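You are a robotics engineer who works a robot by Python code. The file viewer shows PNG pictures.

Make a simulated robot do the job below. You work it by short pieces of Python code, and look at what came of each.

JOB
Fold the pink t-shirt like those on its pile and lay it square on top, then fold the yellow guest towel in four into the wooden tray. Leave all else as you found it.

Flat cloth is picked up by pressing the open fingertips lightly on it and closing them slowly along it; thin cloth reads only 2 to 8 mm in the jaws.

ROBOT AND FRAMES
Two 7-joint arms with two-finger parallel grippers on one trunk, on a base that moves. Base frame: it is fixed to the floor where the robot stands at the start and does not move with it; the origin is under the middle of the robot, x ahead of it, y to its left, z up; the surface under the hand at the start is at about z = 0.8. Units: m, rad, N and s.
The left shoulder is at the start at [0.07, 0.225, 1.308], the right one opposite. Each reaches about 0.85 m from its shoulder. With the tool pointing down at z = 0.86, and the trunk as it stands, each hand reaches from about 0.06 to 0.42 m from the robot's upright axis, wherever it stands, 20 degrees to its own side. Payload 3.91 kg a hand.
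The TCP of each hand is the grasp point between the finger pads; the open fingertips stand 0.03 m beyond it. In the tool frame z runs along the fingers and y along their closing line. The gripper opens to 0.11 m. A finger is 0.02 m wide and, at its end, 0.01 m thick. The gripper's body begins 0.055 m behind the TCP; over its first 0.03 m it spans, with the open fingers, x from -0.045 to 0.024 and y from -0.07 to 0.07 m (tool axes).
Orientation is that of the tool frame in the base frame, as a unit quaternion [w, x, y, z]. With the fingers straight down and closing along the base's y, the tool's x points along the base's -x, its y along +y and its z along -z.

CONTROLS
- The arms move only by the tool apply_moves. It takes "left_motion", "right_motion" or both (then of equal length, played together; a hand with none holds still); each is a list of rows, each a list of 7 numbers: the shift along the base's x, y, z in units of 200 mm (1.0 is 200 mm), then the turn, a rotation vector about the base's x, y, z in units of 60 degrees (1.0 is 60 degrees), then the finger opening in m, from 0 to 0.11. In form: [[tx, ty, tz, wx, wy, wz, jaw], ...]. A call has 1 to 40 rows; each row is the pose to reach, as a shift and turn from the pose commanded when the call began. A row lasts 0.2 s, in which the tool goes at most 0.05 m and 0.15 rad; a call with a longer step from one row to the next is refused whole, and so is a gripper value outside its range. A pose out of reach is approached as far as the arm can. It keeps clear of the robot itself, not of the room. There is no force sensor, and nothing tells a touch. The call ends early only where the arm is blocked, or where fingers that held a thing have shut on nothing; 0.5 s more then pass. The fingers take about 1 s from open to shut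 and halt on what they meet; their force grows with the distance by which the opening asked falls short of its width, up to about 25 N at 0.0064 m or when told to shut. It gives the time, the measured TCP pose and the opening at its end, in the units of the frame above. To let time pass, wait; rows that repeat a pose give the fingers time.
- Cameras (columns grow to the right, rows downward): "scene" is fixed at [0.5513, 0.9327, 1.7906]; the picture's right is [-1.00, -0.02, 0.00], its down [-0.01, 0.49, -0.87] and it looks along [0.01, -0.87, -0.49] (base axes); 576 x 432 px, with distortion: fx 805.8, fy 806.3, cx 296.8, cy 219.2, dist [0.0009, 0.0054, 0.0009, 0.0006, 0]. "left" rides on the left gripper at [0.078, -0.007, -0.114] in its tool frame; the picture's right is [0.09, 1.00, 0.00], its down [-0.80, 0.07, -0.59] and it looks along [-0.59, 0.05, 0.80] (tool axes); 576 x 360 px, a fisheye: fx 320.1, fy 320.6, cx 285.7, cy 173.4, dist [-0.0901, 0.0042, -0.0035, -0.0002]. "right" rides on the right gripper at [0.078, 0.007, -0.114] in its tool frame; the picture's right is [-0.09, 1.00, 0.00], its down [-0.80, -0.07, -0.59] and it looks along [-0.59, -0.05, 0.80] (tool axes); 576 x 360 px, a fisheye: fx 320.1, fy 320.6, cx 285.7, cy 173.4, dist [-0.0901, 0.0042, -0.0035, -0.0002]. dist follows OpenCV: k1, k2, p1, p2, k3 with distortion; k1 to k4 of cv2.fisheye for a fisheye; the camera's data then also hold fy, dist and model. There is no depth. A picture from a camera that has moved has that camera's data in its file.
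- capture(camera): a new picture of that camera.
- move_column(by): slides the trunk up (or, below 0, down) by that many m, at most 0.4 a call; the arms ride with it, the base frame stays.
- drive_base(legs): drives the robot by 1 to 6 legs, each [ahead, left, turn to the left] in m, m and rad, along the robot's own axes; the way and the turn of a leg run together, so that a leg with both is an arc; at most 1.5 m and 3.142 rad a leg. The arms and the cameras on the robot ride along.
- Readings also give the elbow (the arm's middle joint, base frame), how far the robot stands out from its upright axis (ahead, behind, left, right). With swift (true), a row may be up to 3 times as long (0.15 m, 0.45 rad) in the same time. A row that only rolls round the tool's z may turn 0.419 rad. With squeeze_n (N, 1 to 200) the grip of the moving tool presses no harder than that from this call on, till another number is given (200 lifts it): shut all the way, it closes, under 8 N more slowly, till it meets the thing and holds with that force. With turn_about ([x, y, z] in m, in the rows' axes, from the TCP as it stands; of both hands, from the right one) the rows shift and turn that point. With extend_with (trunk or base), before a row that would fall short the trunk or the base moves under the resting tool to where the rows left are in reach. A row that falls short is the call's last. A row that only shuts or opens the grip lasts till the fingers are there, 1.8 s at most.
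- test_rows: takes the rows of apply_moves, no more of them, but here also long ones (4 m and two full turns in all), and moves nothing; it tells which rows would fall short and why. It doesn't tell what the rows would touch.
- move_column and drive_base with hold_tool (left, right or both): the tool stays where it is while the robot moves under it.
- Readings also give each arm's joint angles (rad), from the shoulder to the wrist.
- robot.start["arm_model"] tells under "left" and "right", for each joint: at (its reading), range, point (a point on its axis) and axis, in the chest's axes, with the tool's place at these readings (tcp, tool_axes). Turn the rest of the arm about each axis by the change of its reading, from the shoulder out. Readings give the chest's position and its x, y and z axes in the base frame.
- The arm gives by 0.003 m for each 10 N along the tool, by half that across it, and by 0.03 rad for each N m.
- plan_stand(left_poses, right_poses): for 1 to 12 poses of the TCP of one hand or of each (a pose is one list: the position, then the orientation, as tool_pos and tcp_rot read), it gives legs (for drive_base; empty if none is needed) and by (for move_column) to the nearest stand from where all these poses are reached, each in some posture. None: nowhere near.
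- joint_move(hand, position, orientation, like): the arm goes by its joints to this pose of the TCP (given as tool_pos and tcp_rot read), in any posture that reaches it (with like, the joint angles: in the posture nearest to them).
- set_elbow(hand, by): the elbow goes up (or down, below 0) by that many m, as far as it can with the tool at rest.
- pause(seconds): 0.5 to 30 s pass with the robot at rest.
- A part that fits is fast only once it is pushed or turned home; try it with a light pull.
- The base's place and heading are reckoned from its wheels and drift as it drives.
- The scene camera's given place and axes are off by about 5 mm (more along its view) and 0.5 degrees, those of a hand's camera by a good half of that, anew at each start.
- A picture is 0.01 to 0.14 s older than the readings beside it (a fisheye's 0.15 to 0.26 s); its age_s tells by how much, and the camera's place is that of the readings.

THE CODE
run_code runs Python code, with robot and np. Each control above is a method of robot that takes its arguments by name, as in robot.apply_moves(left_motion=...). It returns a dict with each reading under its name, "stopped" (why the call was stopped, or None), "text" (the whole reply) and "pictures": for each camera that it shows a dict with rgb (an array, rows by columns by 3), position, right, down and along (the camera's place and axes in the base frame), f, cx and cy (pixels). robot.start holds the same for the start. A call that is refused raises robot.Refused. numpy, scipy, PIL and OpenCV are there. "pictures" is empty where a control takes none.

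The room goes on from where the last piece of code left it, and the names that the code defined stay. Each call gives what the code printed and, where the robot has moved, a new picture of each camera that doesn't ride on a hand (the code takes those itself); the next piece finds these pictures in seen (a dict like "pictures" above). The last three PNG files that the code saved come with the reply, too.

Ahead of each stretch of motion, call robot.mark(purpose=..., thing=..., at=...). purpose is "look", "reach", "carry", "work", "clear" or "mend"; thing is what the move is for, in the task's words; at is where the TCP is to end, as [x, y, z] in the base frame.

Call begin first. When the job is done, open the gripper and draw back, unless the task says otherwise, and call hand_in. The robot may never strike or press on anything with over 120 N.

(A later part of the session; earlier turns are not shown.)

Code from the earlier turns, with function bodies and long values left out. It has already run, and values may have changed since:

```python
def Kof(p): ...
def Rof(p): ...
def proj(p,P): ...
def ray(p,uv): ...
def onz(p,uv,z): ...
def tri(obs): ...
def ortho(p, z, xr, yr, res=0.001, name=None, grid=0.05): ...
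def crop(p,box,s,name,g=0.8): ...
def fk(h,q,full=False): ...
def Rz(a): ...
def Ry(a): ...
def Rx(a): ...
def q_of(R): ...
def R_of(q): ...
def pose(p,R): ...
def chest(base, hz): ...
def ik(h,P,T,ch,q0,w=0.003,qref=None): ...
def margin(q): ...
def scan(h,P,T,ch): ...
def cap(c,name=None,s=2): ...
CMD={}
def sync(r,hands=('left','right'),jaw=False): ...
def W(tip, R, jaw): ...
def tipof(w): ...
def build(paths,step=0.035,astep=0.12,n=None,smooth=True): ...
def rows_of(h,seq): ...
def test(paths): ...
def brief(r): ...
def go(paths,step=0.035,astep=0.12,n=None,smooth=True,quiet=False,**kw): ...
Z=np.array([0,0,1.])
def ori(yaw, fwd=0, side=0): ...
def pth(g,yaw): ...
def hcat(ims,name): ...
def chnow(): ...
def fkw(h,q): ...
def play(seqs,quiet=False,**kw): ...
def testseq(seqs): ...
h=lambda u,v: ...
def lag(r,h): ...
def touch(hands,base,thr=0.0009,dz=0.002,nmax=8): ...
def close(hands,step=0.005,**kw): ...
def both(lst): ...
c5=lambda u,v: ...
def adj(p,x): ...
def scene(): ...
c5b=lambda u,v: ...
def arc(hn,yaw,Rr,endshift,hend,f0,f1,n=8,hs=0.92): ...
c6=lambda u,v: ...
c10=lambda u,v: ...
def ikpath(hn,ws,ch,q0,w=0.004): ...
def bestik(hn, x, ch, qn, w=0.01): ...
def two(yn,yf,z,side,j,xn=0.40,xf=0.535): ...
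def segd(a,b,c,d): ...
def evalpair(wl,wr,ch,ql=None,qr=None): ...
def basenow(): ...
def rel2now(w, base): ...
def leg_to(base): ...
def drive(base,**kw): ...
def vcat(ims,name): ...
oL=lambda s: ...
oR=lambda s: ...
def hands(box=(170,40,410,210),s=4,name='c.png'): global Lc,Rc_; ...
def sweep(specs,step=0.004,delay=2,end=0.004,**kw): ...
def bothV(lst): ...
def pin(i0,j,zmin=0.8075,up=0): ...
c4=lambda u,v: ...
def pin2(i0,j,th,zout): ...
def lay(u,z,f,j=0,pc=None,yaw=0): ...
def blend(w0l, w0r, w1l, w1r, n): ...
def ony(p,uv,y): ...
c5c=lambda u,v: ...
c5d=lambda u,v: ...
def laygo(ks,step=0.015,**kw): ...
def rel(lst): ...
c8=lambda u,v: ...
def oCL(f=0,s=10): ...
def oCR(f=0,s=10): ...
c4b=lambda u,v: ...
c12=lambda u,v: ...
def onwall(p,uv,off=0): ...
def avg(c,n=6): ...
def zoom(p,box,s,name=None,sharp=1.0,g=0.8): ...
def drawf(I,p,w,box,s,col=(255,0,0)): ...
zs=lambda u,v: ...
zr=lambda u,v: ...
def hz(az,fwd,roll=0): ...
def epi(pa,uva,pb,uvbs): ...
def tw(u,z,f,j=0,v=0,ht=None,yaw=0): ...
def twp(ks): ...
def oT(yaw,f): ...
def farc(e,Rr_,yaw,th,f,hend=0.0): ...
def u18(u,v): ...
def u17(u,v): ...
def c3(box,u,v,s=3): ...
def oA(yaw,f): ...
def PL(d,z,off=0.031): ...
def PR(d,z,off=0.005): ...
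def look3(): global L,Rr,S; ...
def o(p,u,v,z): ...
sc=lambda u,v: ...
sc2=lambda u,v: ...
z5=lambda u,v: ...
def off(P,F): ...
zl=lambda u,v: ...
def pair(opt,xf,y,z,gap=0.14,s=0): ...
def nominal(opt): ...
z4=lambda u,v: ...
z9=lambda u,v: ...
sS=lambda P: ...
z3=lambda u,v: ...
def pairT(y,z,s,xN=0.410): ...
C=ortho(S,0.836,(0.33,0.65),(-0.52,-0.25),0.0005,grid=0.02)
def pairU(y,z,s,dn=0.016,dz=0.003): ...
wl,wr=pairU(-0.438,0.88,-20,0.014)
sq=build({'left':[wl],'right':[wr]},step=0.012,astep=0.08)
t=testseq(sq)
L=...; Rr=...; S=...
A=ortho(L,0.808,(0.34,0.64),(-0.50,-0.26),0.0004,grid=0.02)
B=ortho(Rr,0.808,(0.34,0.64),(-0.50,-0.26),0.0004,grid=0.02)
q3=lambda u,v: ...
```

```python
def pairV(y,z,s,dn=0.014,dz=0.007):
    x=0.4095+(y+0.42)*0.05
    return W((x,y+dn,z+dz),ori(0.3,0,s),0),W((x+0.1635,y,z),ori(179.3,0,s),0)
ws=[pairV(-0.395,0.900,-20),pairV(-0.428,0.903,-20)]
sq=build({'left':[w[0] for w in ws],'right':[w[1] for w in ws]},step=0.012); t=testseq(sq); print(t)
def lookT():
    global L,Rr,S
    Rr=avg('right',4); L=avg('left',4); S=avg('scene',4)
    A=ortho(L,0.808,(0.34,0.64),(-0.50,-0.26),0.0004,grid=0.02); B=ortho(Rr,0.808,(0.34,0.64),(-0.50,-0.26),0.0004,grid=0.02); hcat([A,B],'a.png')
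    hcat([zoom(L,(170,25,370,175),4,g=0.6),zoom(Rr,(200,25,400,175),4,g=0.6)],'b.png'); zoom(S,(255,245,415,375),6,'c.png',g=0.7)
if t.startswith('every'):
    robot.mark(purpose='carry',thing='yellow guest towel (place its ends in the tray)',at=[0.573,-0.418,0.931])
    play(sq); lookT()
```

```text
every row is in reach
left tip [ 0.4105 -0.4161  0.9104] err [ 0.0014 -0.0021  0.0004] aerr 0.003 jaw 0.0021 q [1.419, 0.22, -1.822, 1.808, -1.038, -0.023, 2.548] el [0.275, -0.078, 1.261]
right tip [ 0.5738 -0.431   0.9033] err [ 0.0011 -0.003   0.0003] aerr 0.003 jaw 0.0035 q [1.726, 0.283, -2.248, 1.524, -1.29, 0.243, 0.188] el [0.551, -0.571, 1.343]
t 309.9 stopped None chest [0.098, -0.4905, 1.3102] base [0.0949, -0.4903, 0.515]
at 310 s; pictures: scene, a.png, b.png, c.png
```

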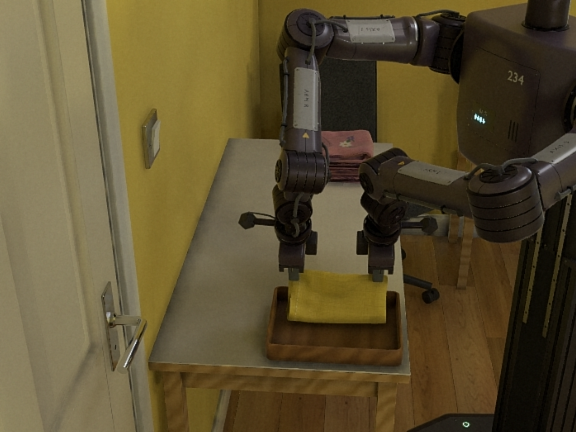

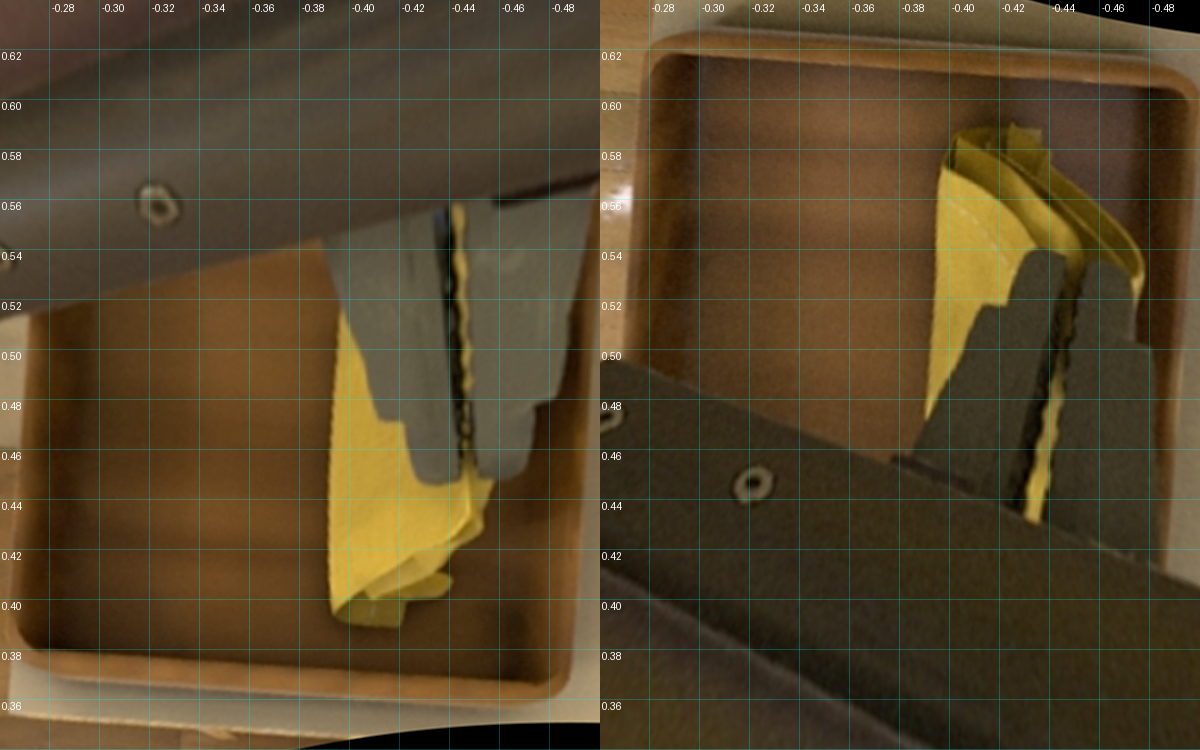

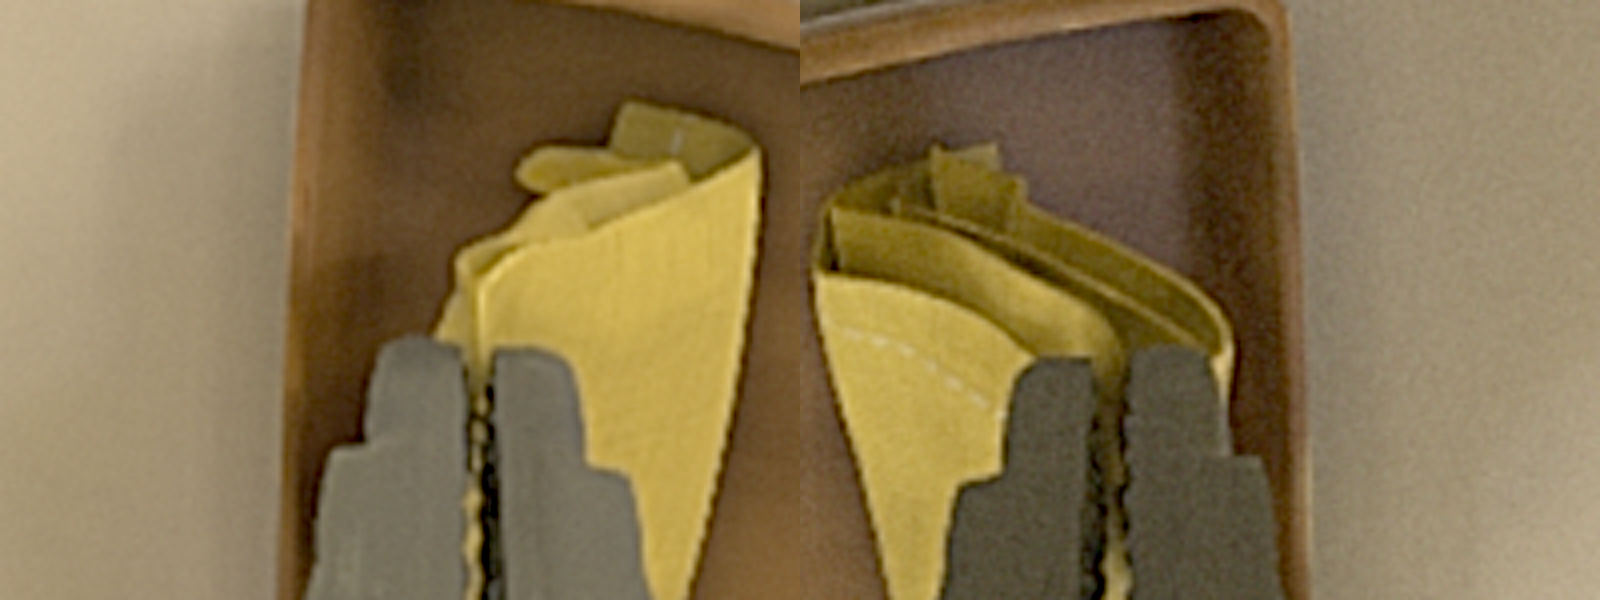

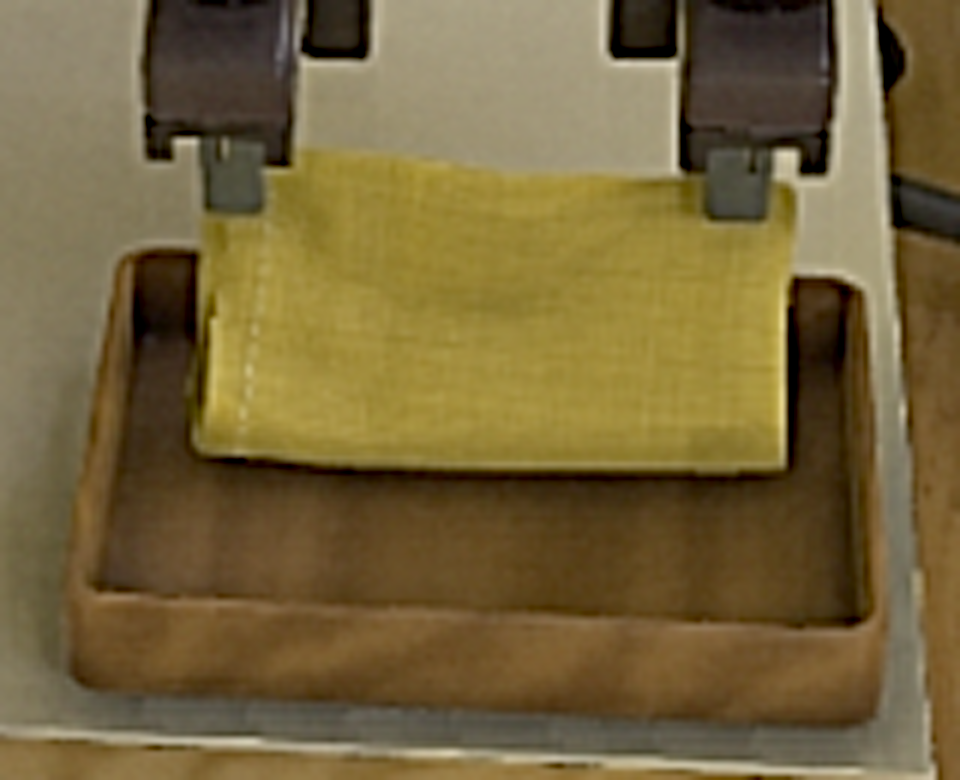

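```python
ws=[pairV(-0.440,0.925,-20,0.011,0.010),pairV(-0.464,0.932,-20,0.010,0.010)]
sq=build({'left':[w[0] for w in ws],'right':[w[1] for w in ws]},step=0.012); t=testseq(sq); print(t)
if t.startswith('every'):
    robot.mark(purpose='mend',thing='yellow guest towel (place its ends in the tray)',at=[0.571,-0.454,0.96])
    play(sq); lookT()
```

```text
every row is in reach
left tip [ 0.4086 -0.4565  0.9421] err [ 0.0013 -0.0025  0.0001] aerr 0.003 jaw 0.0021 q [1.454, 0.117, -1.765, 1.82, -1.089, -0.014, 2.674] el [0.294, -0.102, 1.273]
right tip [ 0.5715 -0.467   0.9319] err [ 0.0006 -0.003  -0.0001] aerr 0.003 jaw 0.0035 q [1.806, 0.415, -2.243, 1.689, -1.323, 0.218, 0.197] el [0.557, -0.611, 1.3651]
t 312.2 stopped None chest [0.0982, -0.491, 1.3116] base [0.0949, -0.4903, 0.515]
at 312 s; pictures: scene, a.png, b.png, c.png
```

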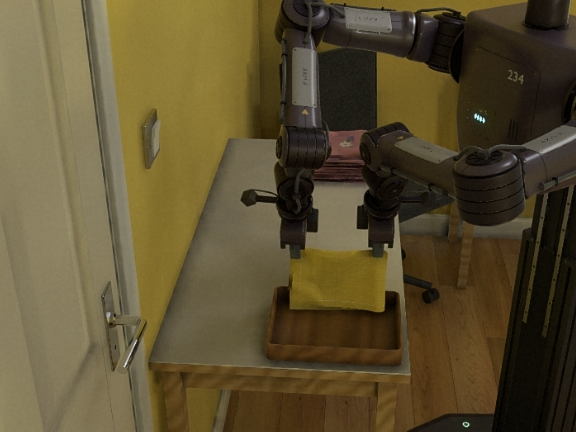

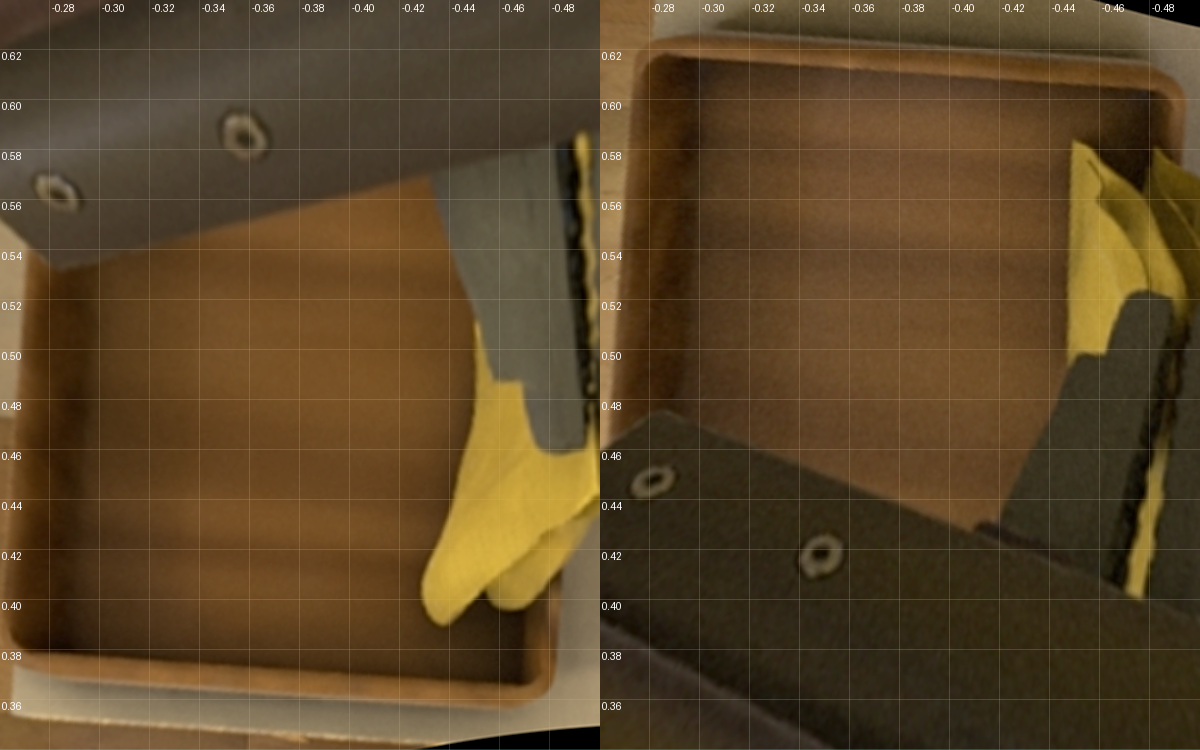

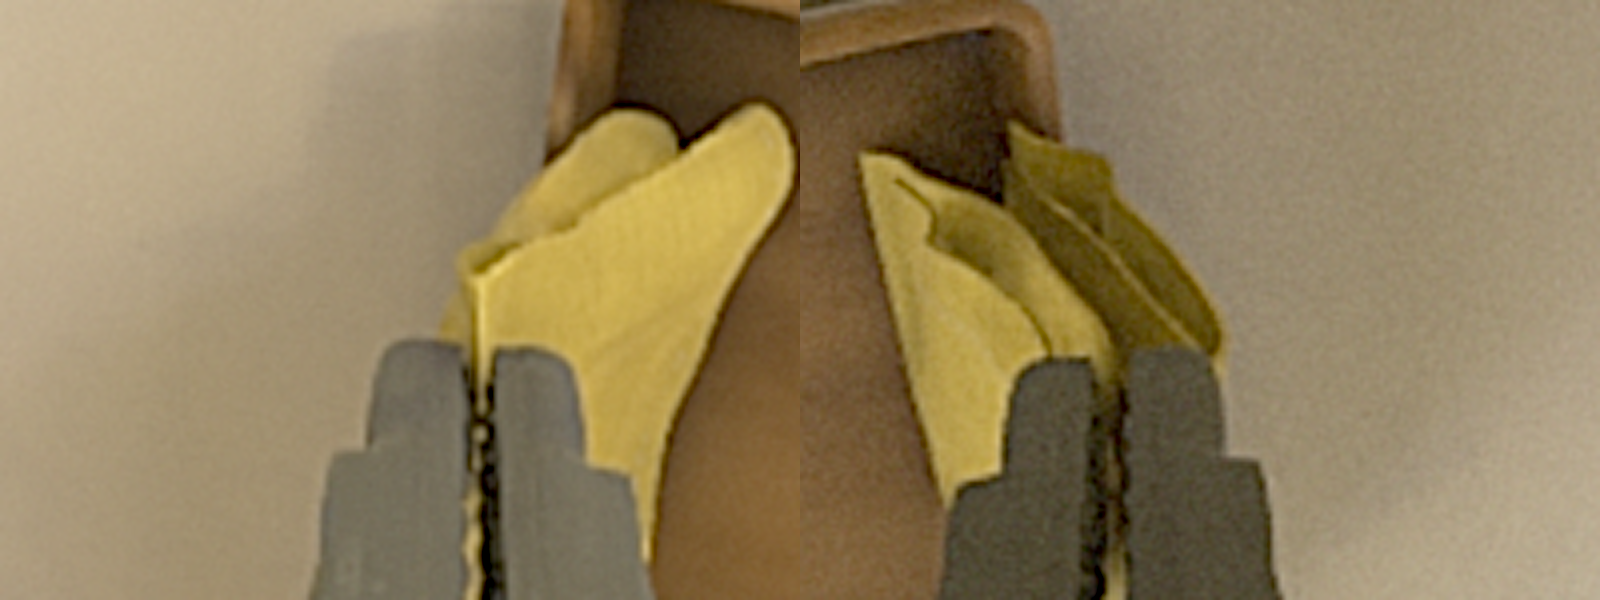

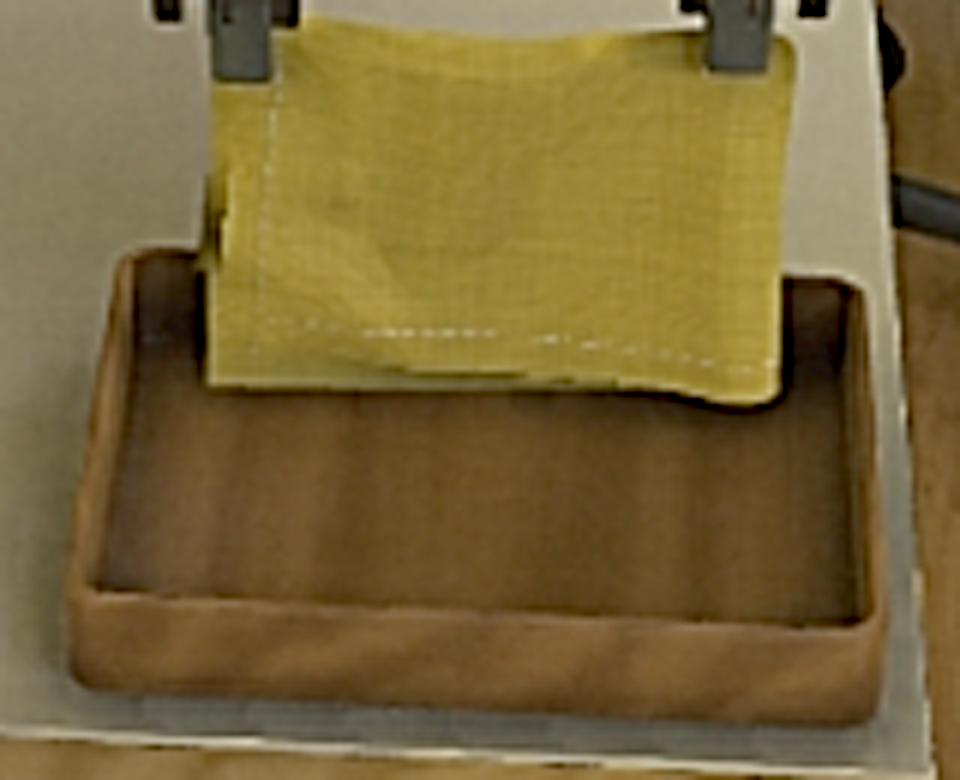

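```python
ws=[pairV(-0.470,0.966,-18,0.008,0.008),pairV(-0.515,0.962,-18,0.004,0.008),pairV(-0.505,0.925,-18,0.006,0.006),pairV(-0.445,0.882,-20,0.012,0.004),pairV(-0.405,0.850,-20,0.014,0.002),pairV(-0.378,0.832,-20,0.016,0.001)]
sq=build({'left':[w[0] for w in ws],'right':[w[1] for w in ws]},step=0.016); t=testseq(sq); print(t,len(sq['left']))
if t.startswith('every'):
    robot.mark(purpose='mend',thing='yellow guest towel (draw it into the tray over the rim)',at=[0.575,-0.368,0.86])
    play(sq); lookT()
```

```text
every row is in reach 23
left tip [ 0.4125 -0.3643  0.8333] err [ 0.0009 -0.0025  0.0004] aerr 0.008 jaw 0.0021 q [1.349, 0.283, -1.986, 1.672, -0.873, -0.016, 2.34] el [0.258, -0.065, 1.239]
right tip [ 0.5753 -0.3803  0.8326] err [ 0.0002 -0.0024  0.0006] aerr 0.006 jaw 0.0035 q [1.538, 0.052, -2.32, 1.166, -1.203, 0.297, 0.138] el [0.5261, -0.508, 1.288]
t 317.5 stopped None chest [0.0979, -0.4899, 1.3113] base [0.0949, -0.4903, 0.515]
at 318 s; pictures: scene, a.png, b.png, c.png
```

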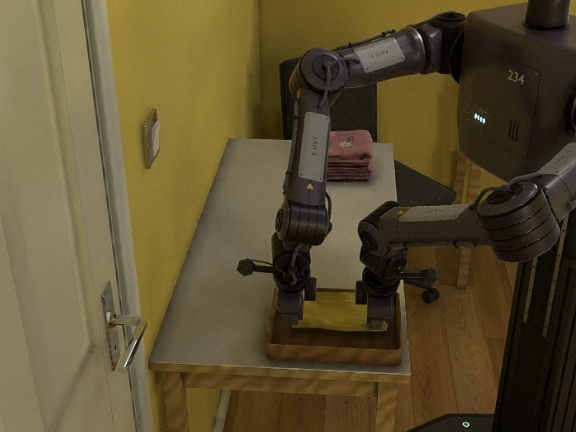

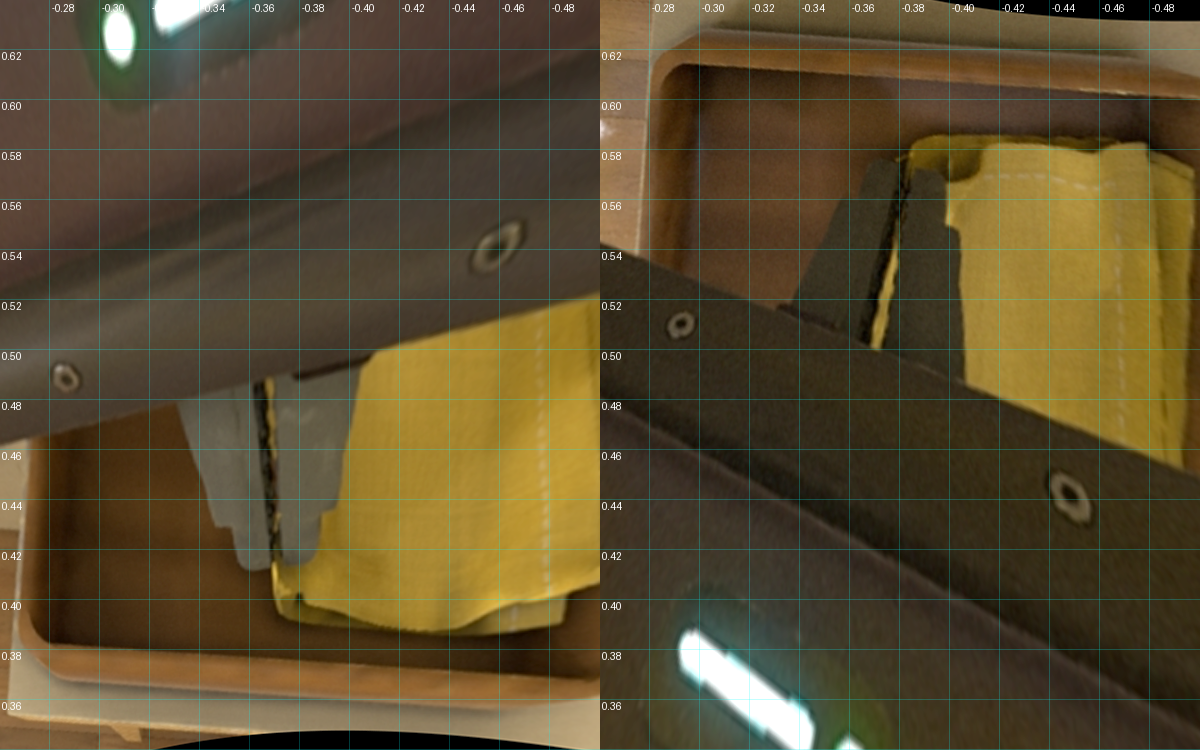

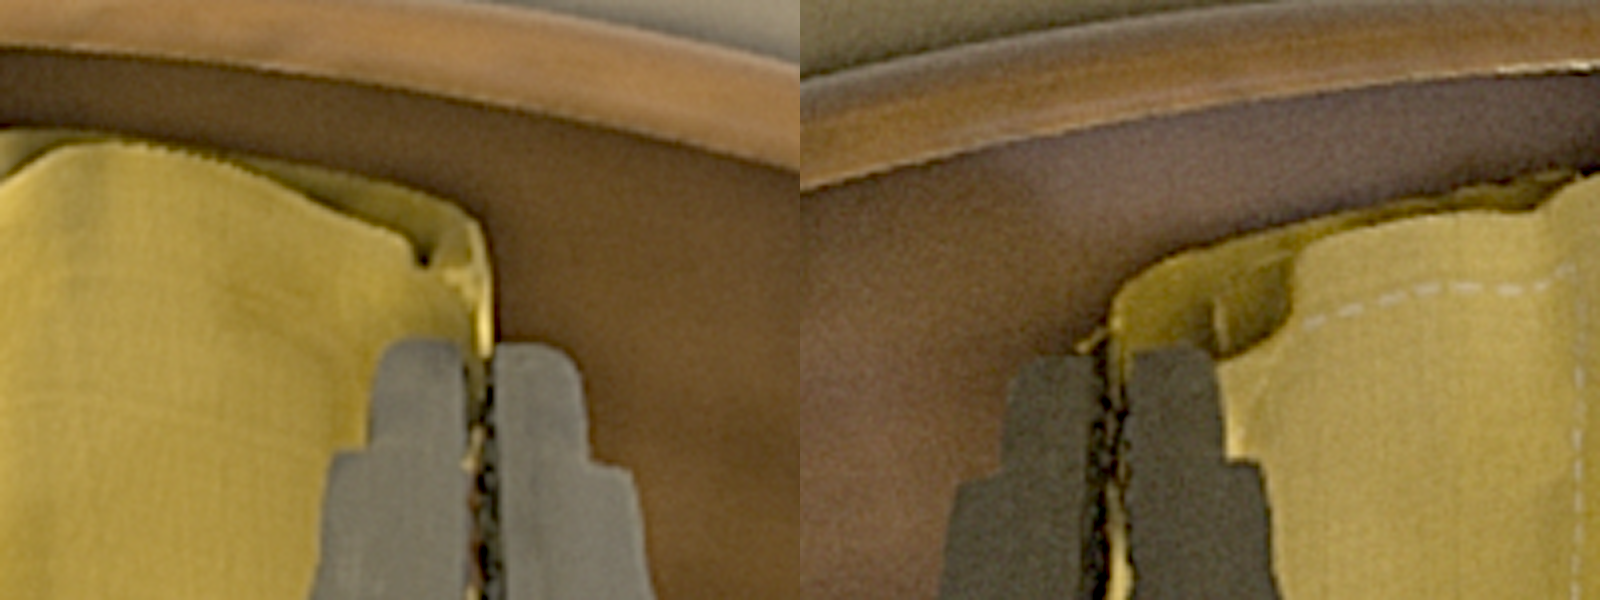

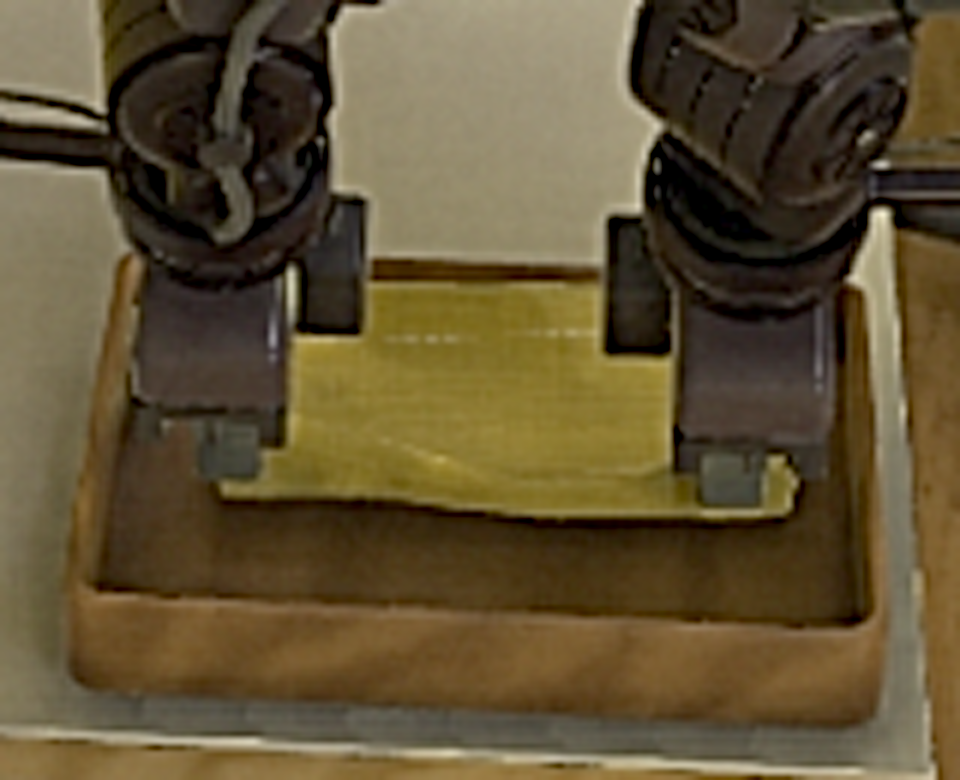

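```python
ws=[pairV(-0.345,0.821,-22,0.020,0.0)]
sq=build({'left':[w[0] for w in ws],'right':[w[1] for w in ws]},step=0.01); t=testseq(sq); print(t,len(sq['left']))
def lookT():
    global L,Rr,S
    Rr=avg('right',4); L=avg('left',4); S=avg('scene',4)
    A=ortho(L,0.810,(0.34,0.64),(-0.52,-0.26),0.0004,grid=0.02); B=ortho(Rr,0.810,(0.34,0.64),(-0.52,-0.26),0.0004,grid=0.02); hcat([A,B],'a.png')
    vcat([zoom(L,(40,15,440,215),3,g=0.6),zoom(Rr,(130,15,530,215),3,g=0.6)],'b.png'); zoom(S,(255,245,415,375),6,'c.png',g=0.7)
if t.startswith('every'):
    robot.mark(purpose='carry',thing='yellow guest towel (into the wooden tray)',at=[0.577,-0.334,0.849])
    play(sq); lookT()
```

```text
every row is in reach 4
left tip [ 0.4138 -0.3262  0.8214] err [ 0.0006 -0.0012  0.0004] aerr 0.003 jaw 0.0021 q [1.337, 0.375, -2.002, 1.632, -0.831, 0.056, 2.22] el [0.237, -0.045, 1.237]
right tip [ 0.5774 -0.3469  0.8204] err [ 0.0006 -0.002  -0.0005] aerr 0.005 jaw 0.0035 q [1.45, -0.127, -2.381, 0.876, -1.248, 0.41, 0.058] el [0.493, -0.465, 1.261]
t 319.5 stopped None chest [0.0977, -0.489, 1.3113] base [0.0949, -0.4903, 0.515]
at 320 s; pictures: scene, a.png, b.png, c.png
```

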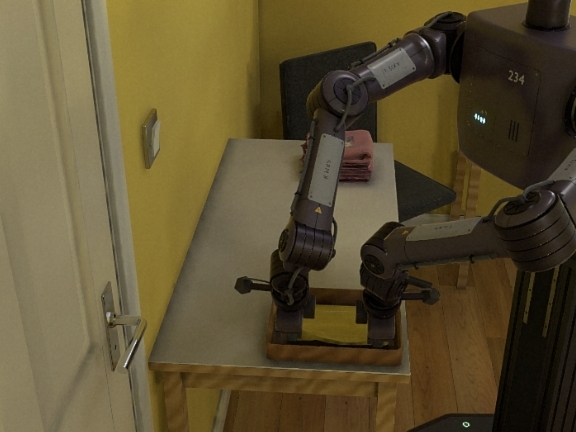

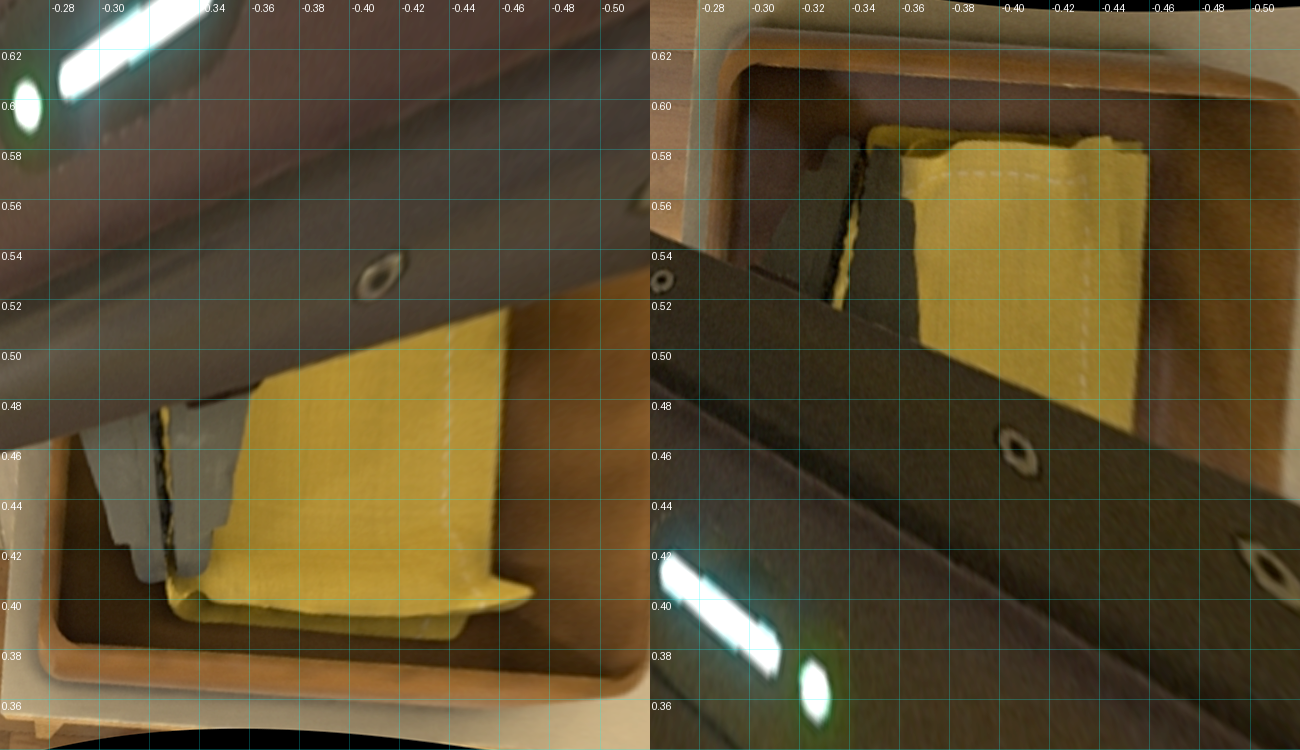

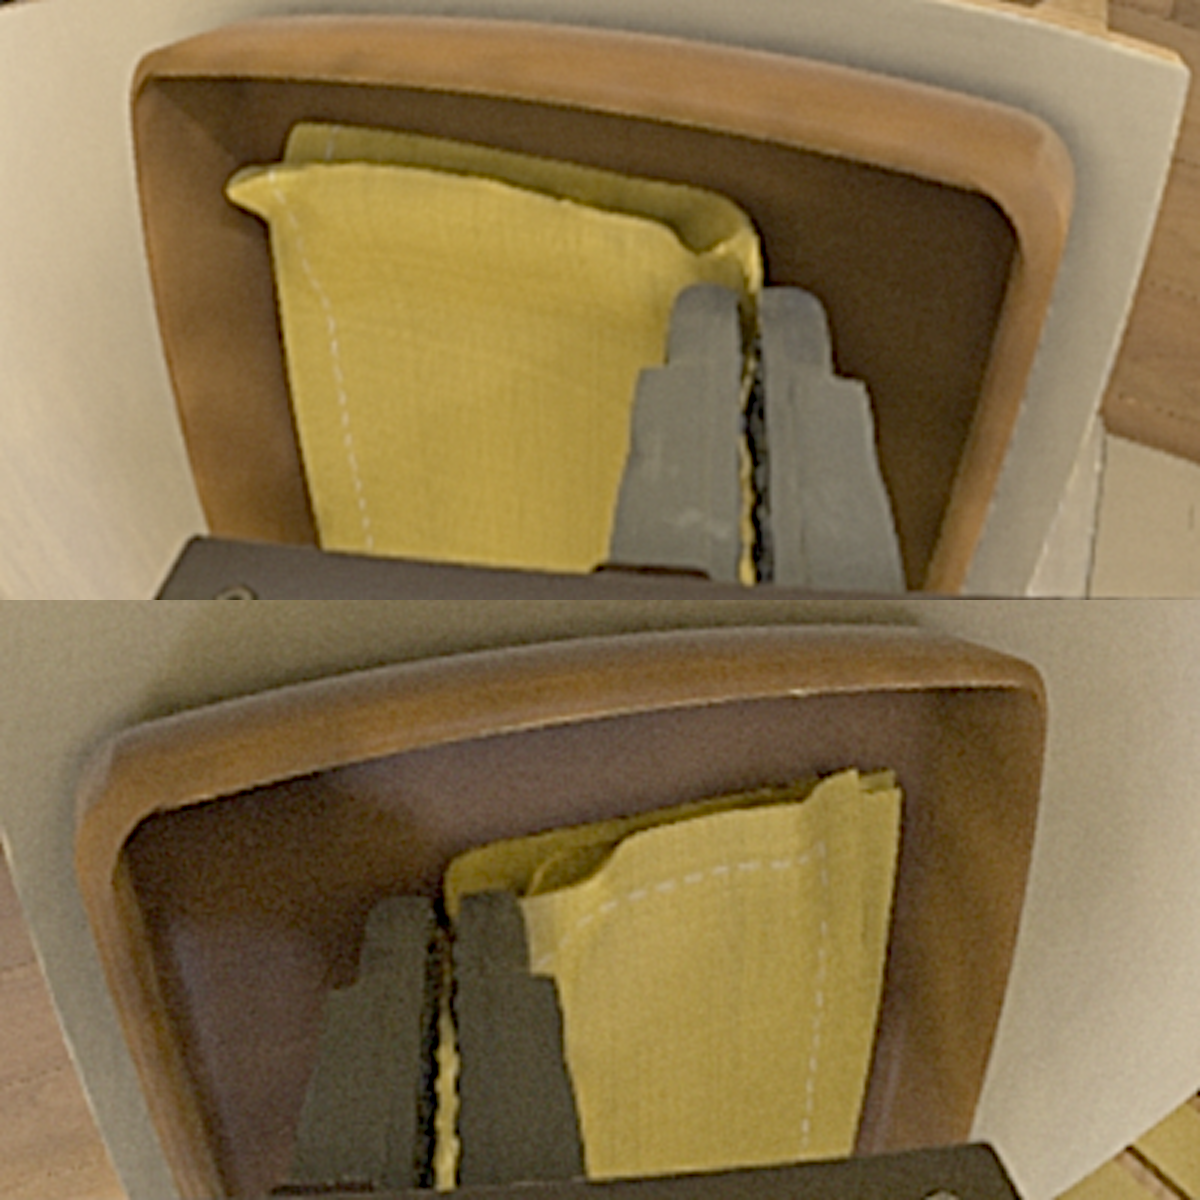

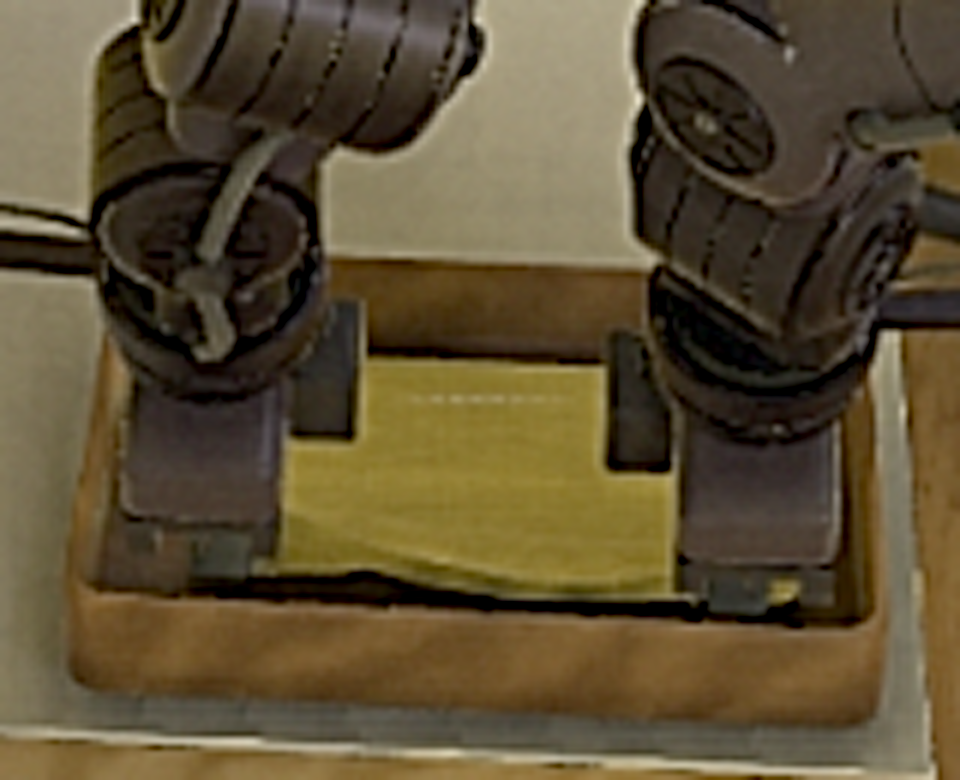

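```python
robot.mark(purpose='clear',thing='yellow guest towel',at=[0.577,-0.335,0.95])
P={}
for hn,j in (('left',0.014),('right',0.018)):
    w=CMD[hn]; t_=tipof(w); R=w[1]; up=-R[:,2]
    R2=ori(0.3 if hn=='left' else 179.3,0,-8)
    P[hn]=[W(t_+Z*0.001,R,j),W(t_+Z*0.002,R,j),W(t_+Z*0.002+up*0.004,R,j),W(t_+Z*0.006+up*0.030,R,j+0.003),W(t_+np.array([0,-0.01,0.10]),R2,0.04)]
sq=build(P,n=[1,2,1,3,4]); t=testseq(sq); print(t)
if t.startswith('every'):
    play(sq); lookT()
    vcat([zoom(L,(100,0,450,200),4,g=0.6),zoom(Rr,(130,0,480,200),4,g=0.6)],'b.png')
```

```text
every row is in reach
left tip [ 0.4144 -0.3382  0.9211] err [ 0.0012 -0.0034  0.0001] aerr 0.006 jaw 0.0401 q [1.581, 0.246, -1.908, 1.85, -1.133, -0.012, 2.588] el [0.273, -0.069, 1.308]
right tip [ 0.5771 -0.3585  0.9208] err [ 0.0005 -0.0035 -0.0002] aerr 0.007 jaw 0.0405 q [1.749, 0.29, -2.166, 1.506, -1.176, 0.23, 0.211] el [0.551, -0.572, 1.352]
t 323.0 stopped None chest [0.098, -0.4898, 1.3111] base [0.0949, -0.4903, 0.515]
at 323 s; pictures: scene, a.png, c.png, b.png
```

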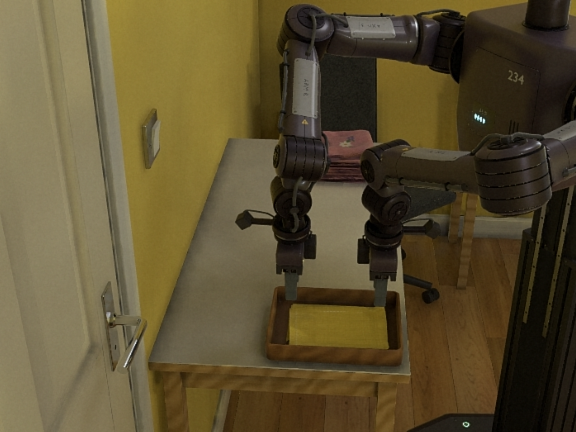

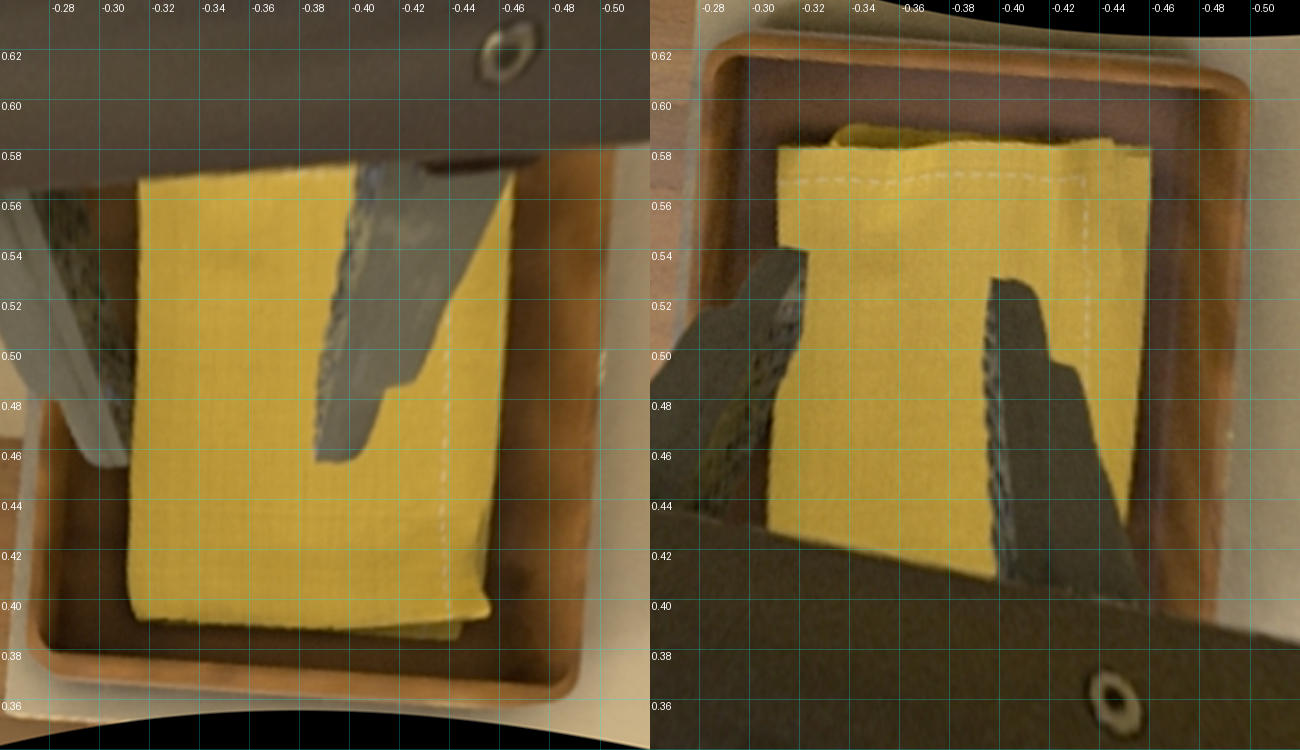

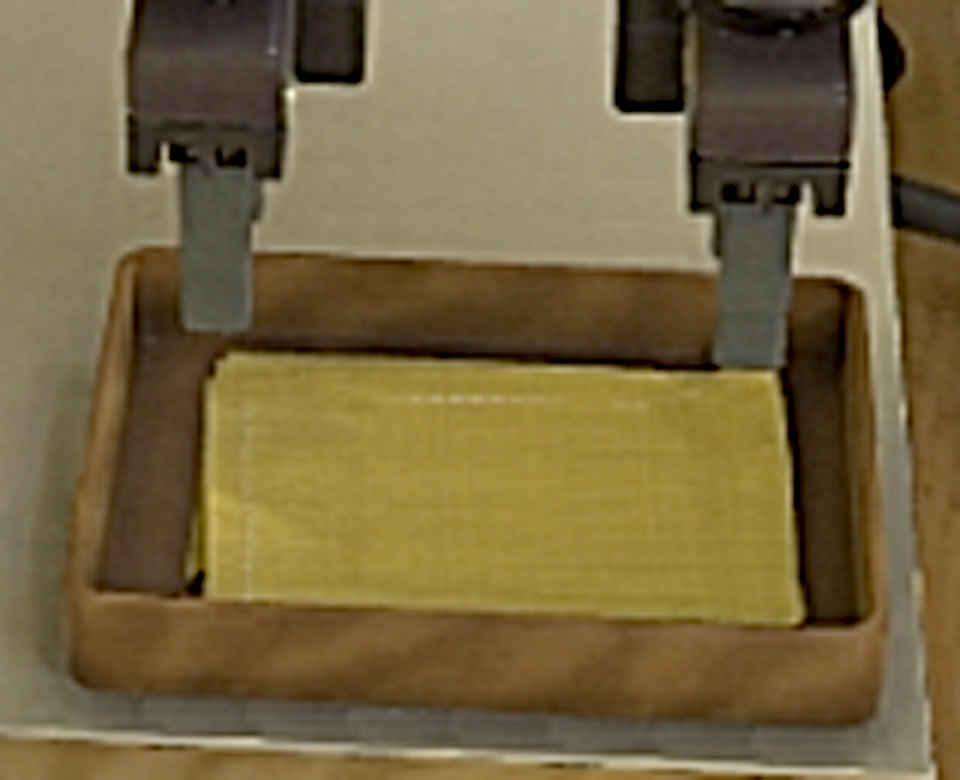

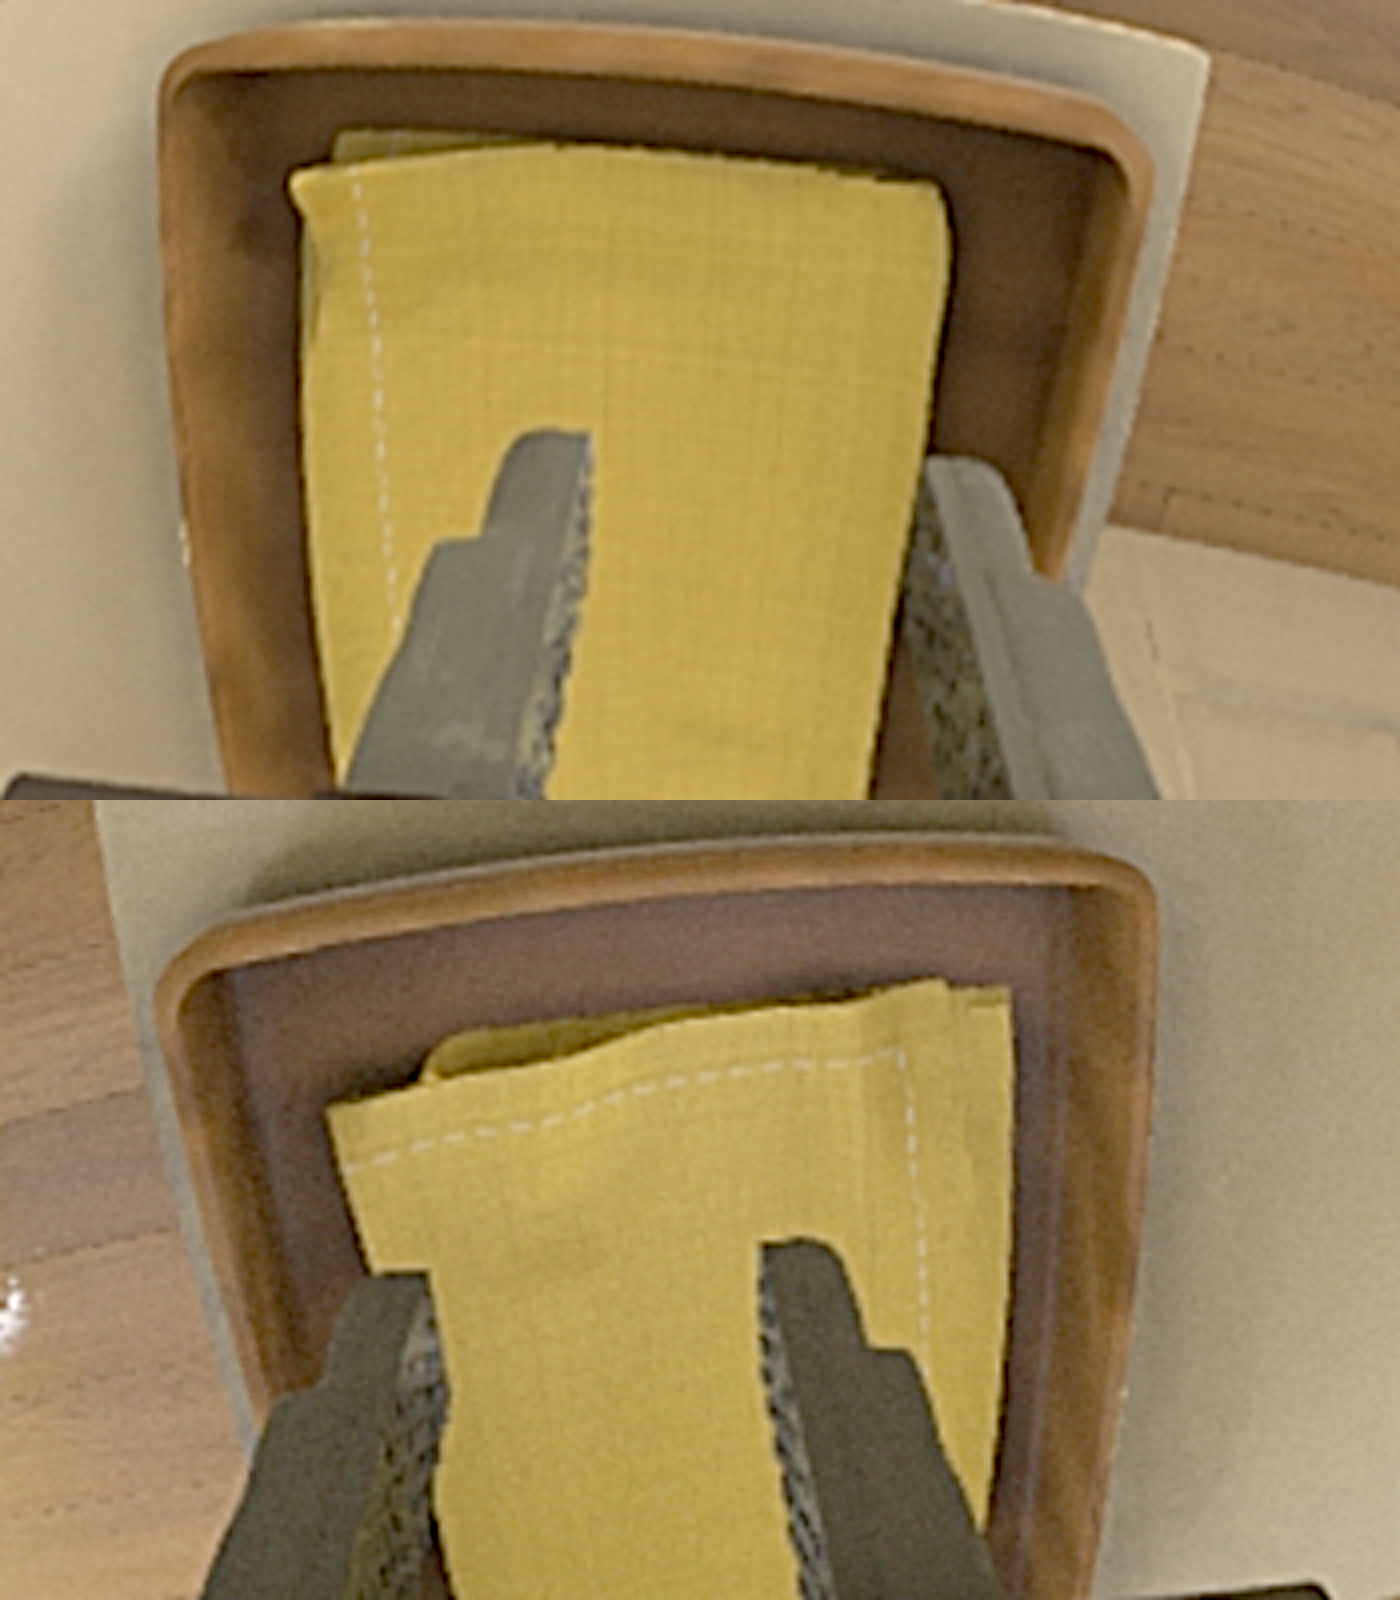

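```python
pl=[W((0.385,-0.27,1.02),ori(-15,0,-4),0.08)]; pr=[W((0.53,-0.47,1.02),ori(170,0,-4),0.08)]
sq=build({'left':pl,'right':pr},step=0.03); t=testseq(sq); print(t)
if t.startswith('every'):
    robot.mark(purpose='clear',thing='yellow guest towel',at=[0.53,-0.47,1.05])
    play(sq)
    S=avg('scene',6); S0=robot.start['pictures']['scene']
    hcat([zoom(S0,(0,0,576,432),1,g=0.8).resize((864,648)),zoom(S,(0,0,576,432),1,g=0.8).resize((864,648))],'a.png')
    Rr=avg('right',4); L=avg('left',4); vcat([zoom(L,(0,0,576,230),2,g=0.7),zoom(Rr,(0,0,576,230),2,g=0.7)],'b.png')
    hcat([zoom(S0,(250,260,420,380),5),zoom(S,(250,260,420,380),5)],'c.png')
```

```text
every row is in reach
left tip [ 0.3854 -0.2724  1.0199] err [ 0.0005 -0.0024 -0.0001] aerr 0.003 jaw 0.0801 q [1.883, 0.459, -1.881, 2.098, -1.223, 0.19, 2.363] el [0.217, -0.031, 1.391]
right tip [ 0.5304 -0.4723  1.0201] err [ 0.0004 -0.0024  0.0001] aerr 0.004 jaw 0.0796 q [2.021, 0.796, -2.082, 2.136, -1.318, 0.182, 0.45] el [0.542, -0.73, 1.399]
t 325.4 stopped None chest [0.0974, -0.4905, 1.3111] base [0.0949, -0.4903, 0.515]
at 325 s; pictures: scene, a.png, b.png, c.png
```

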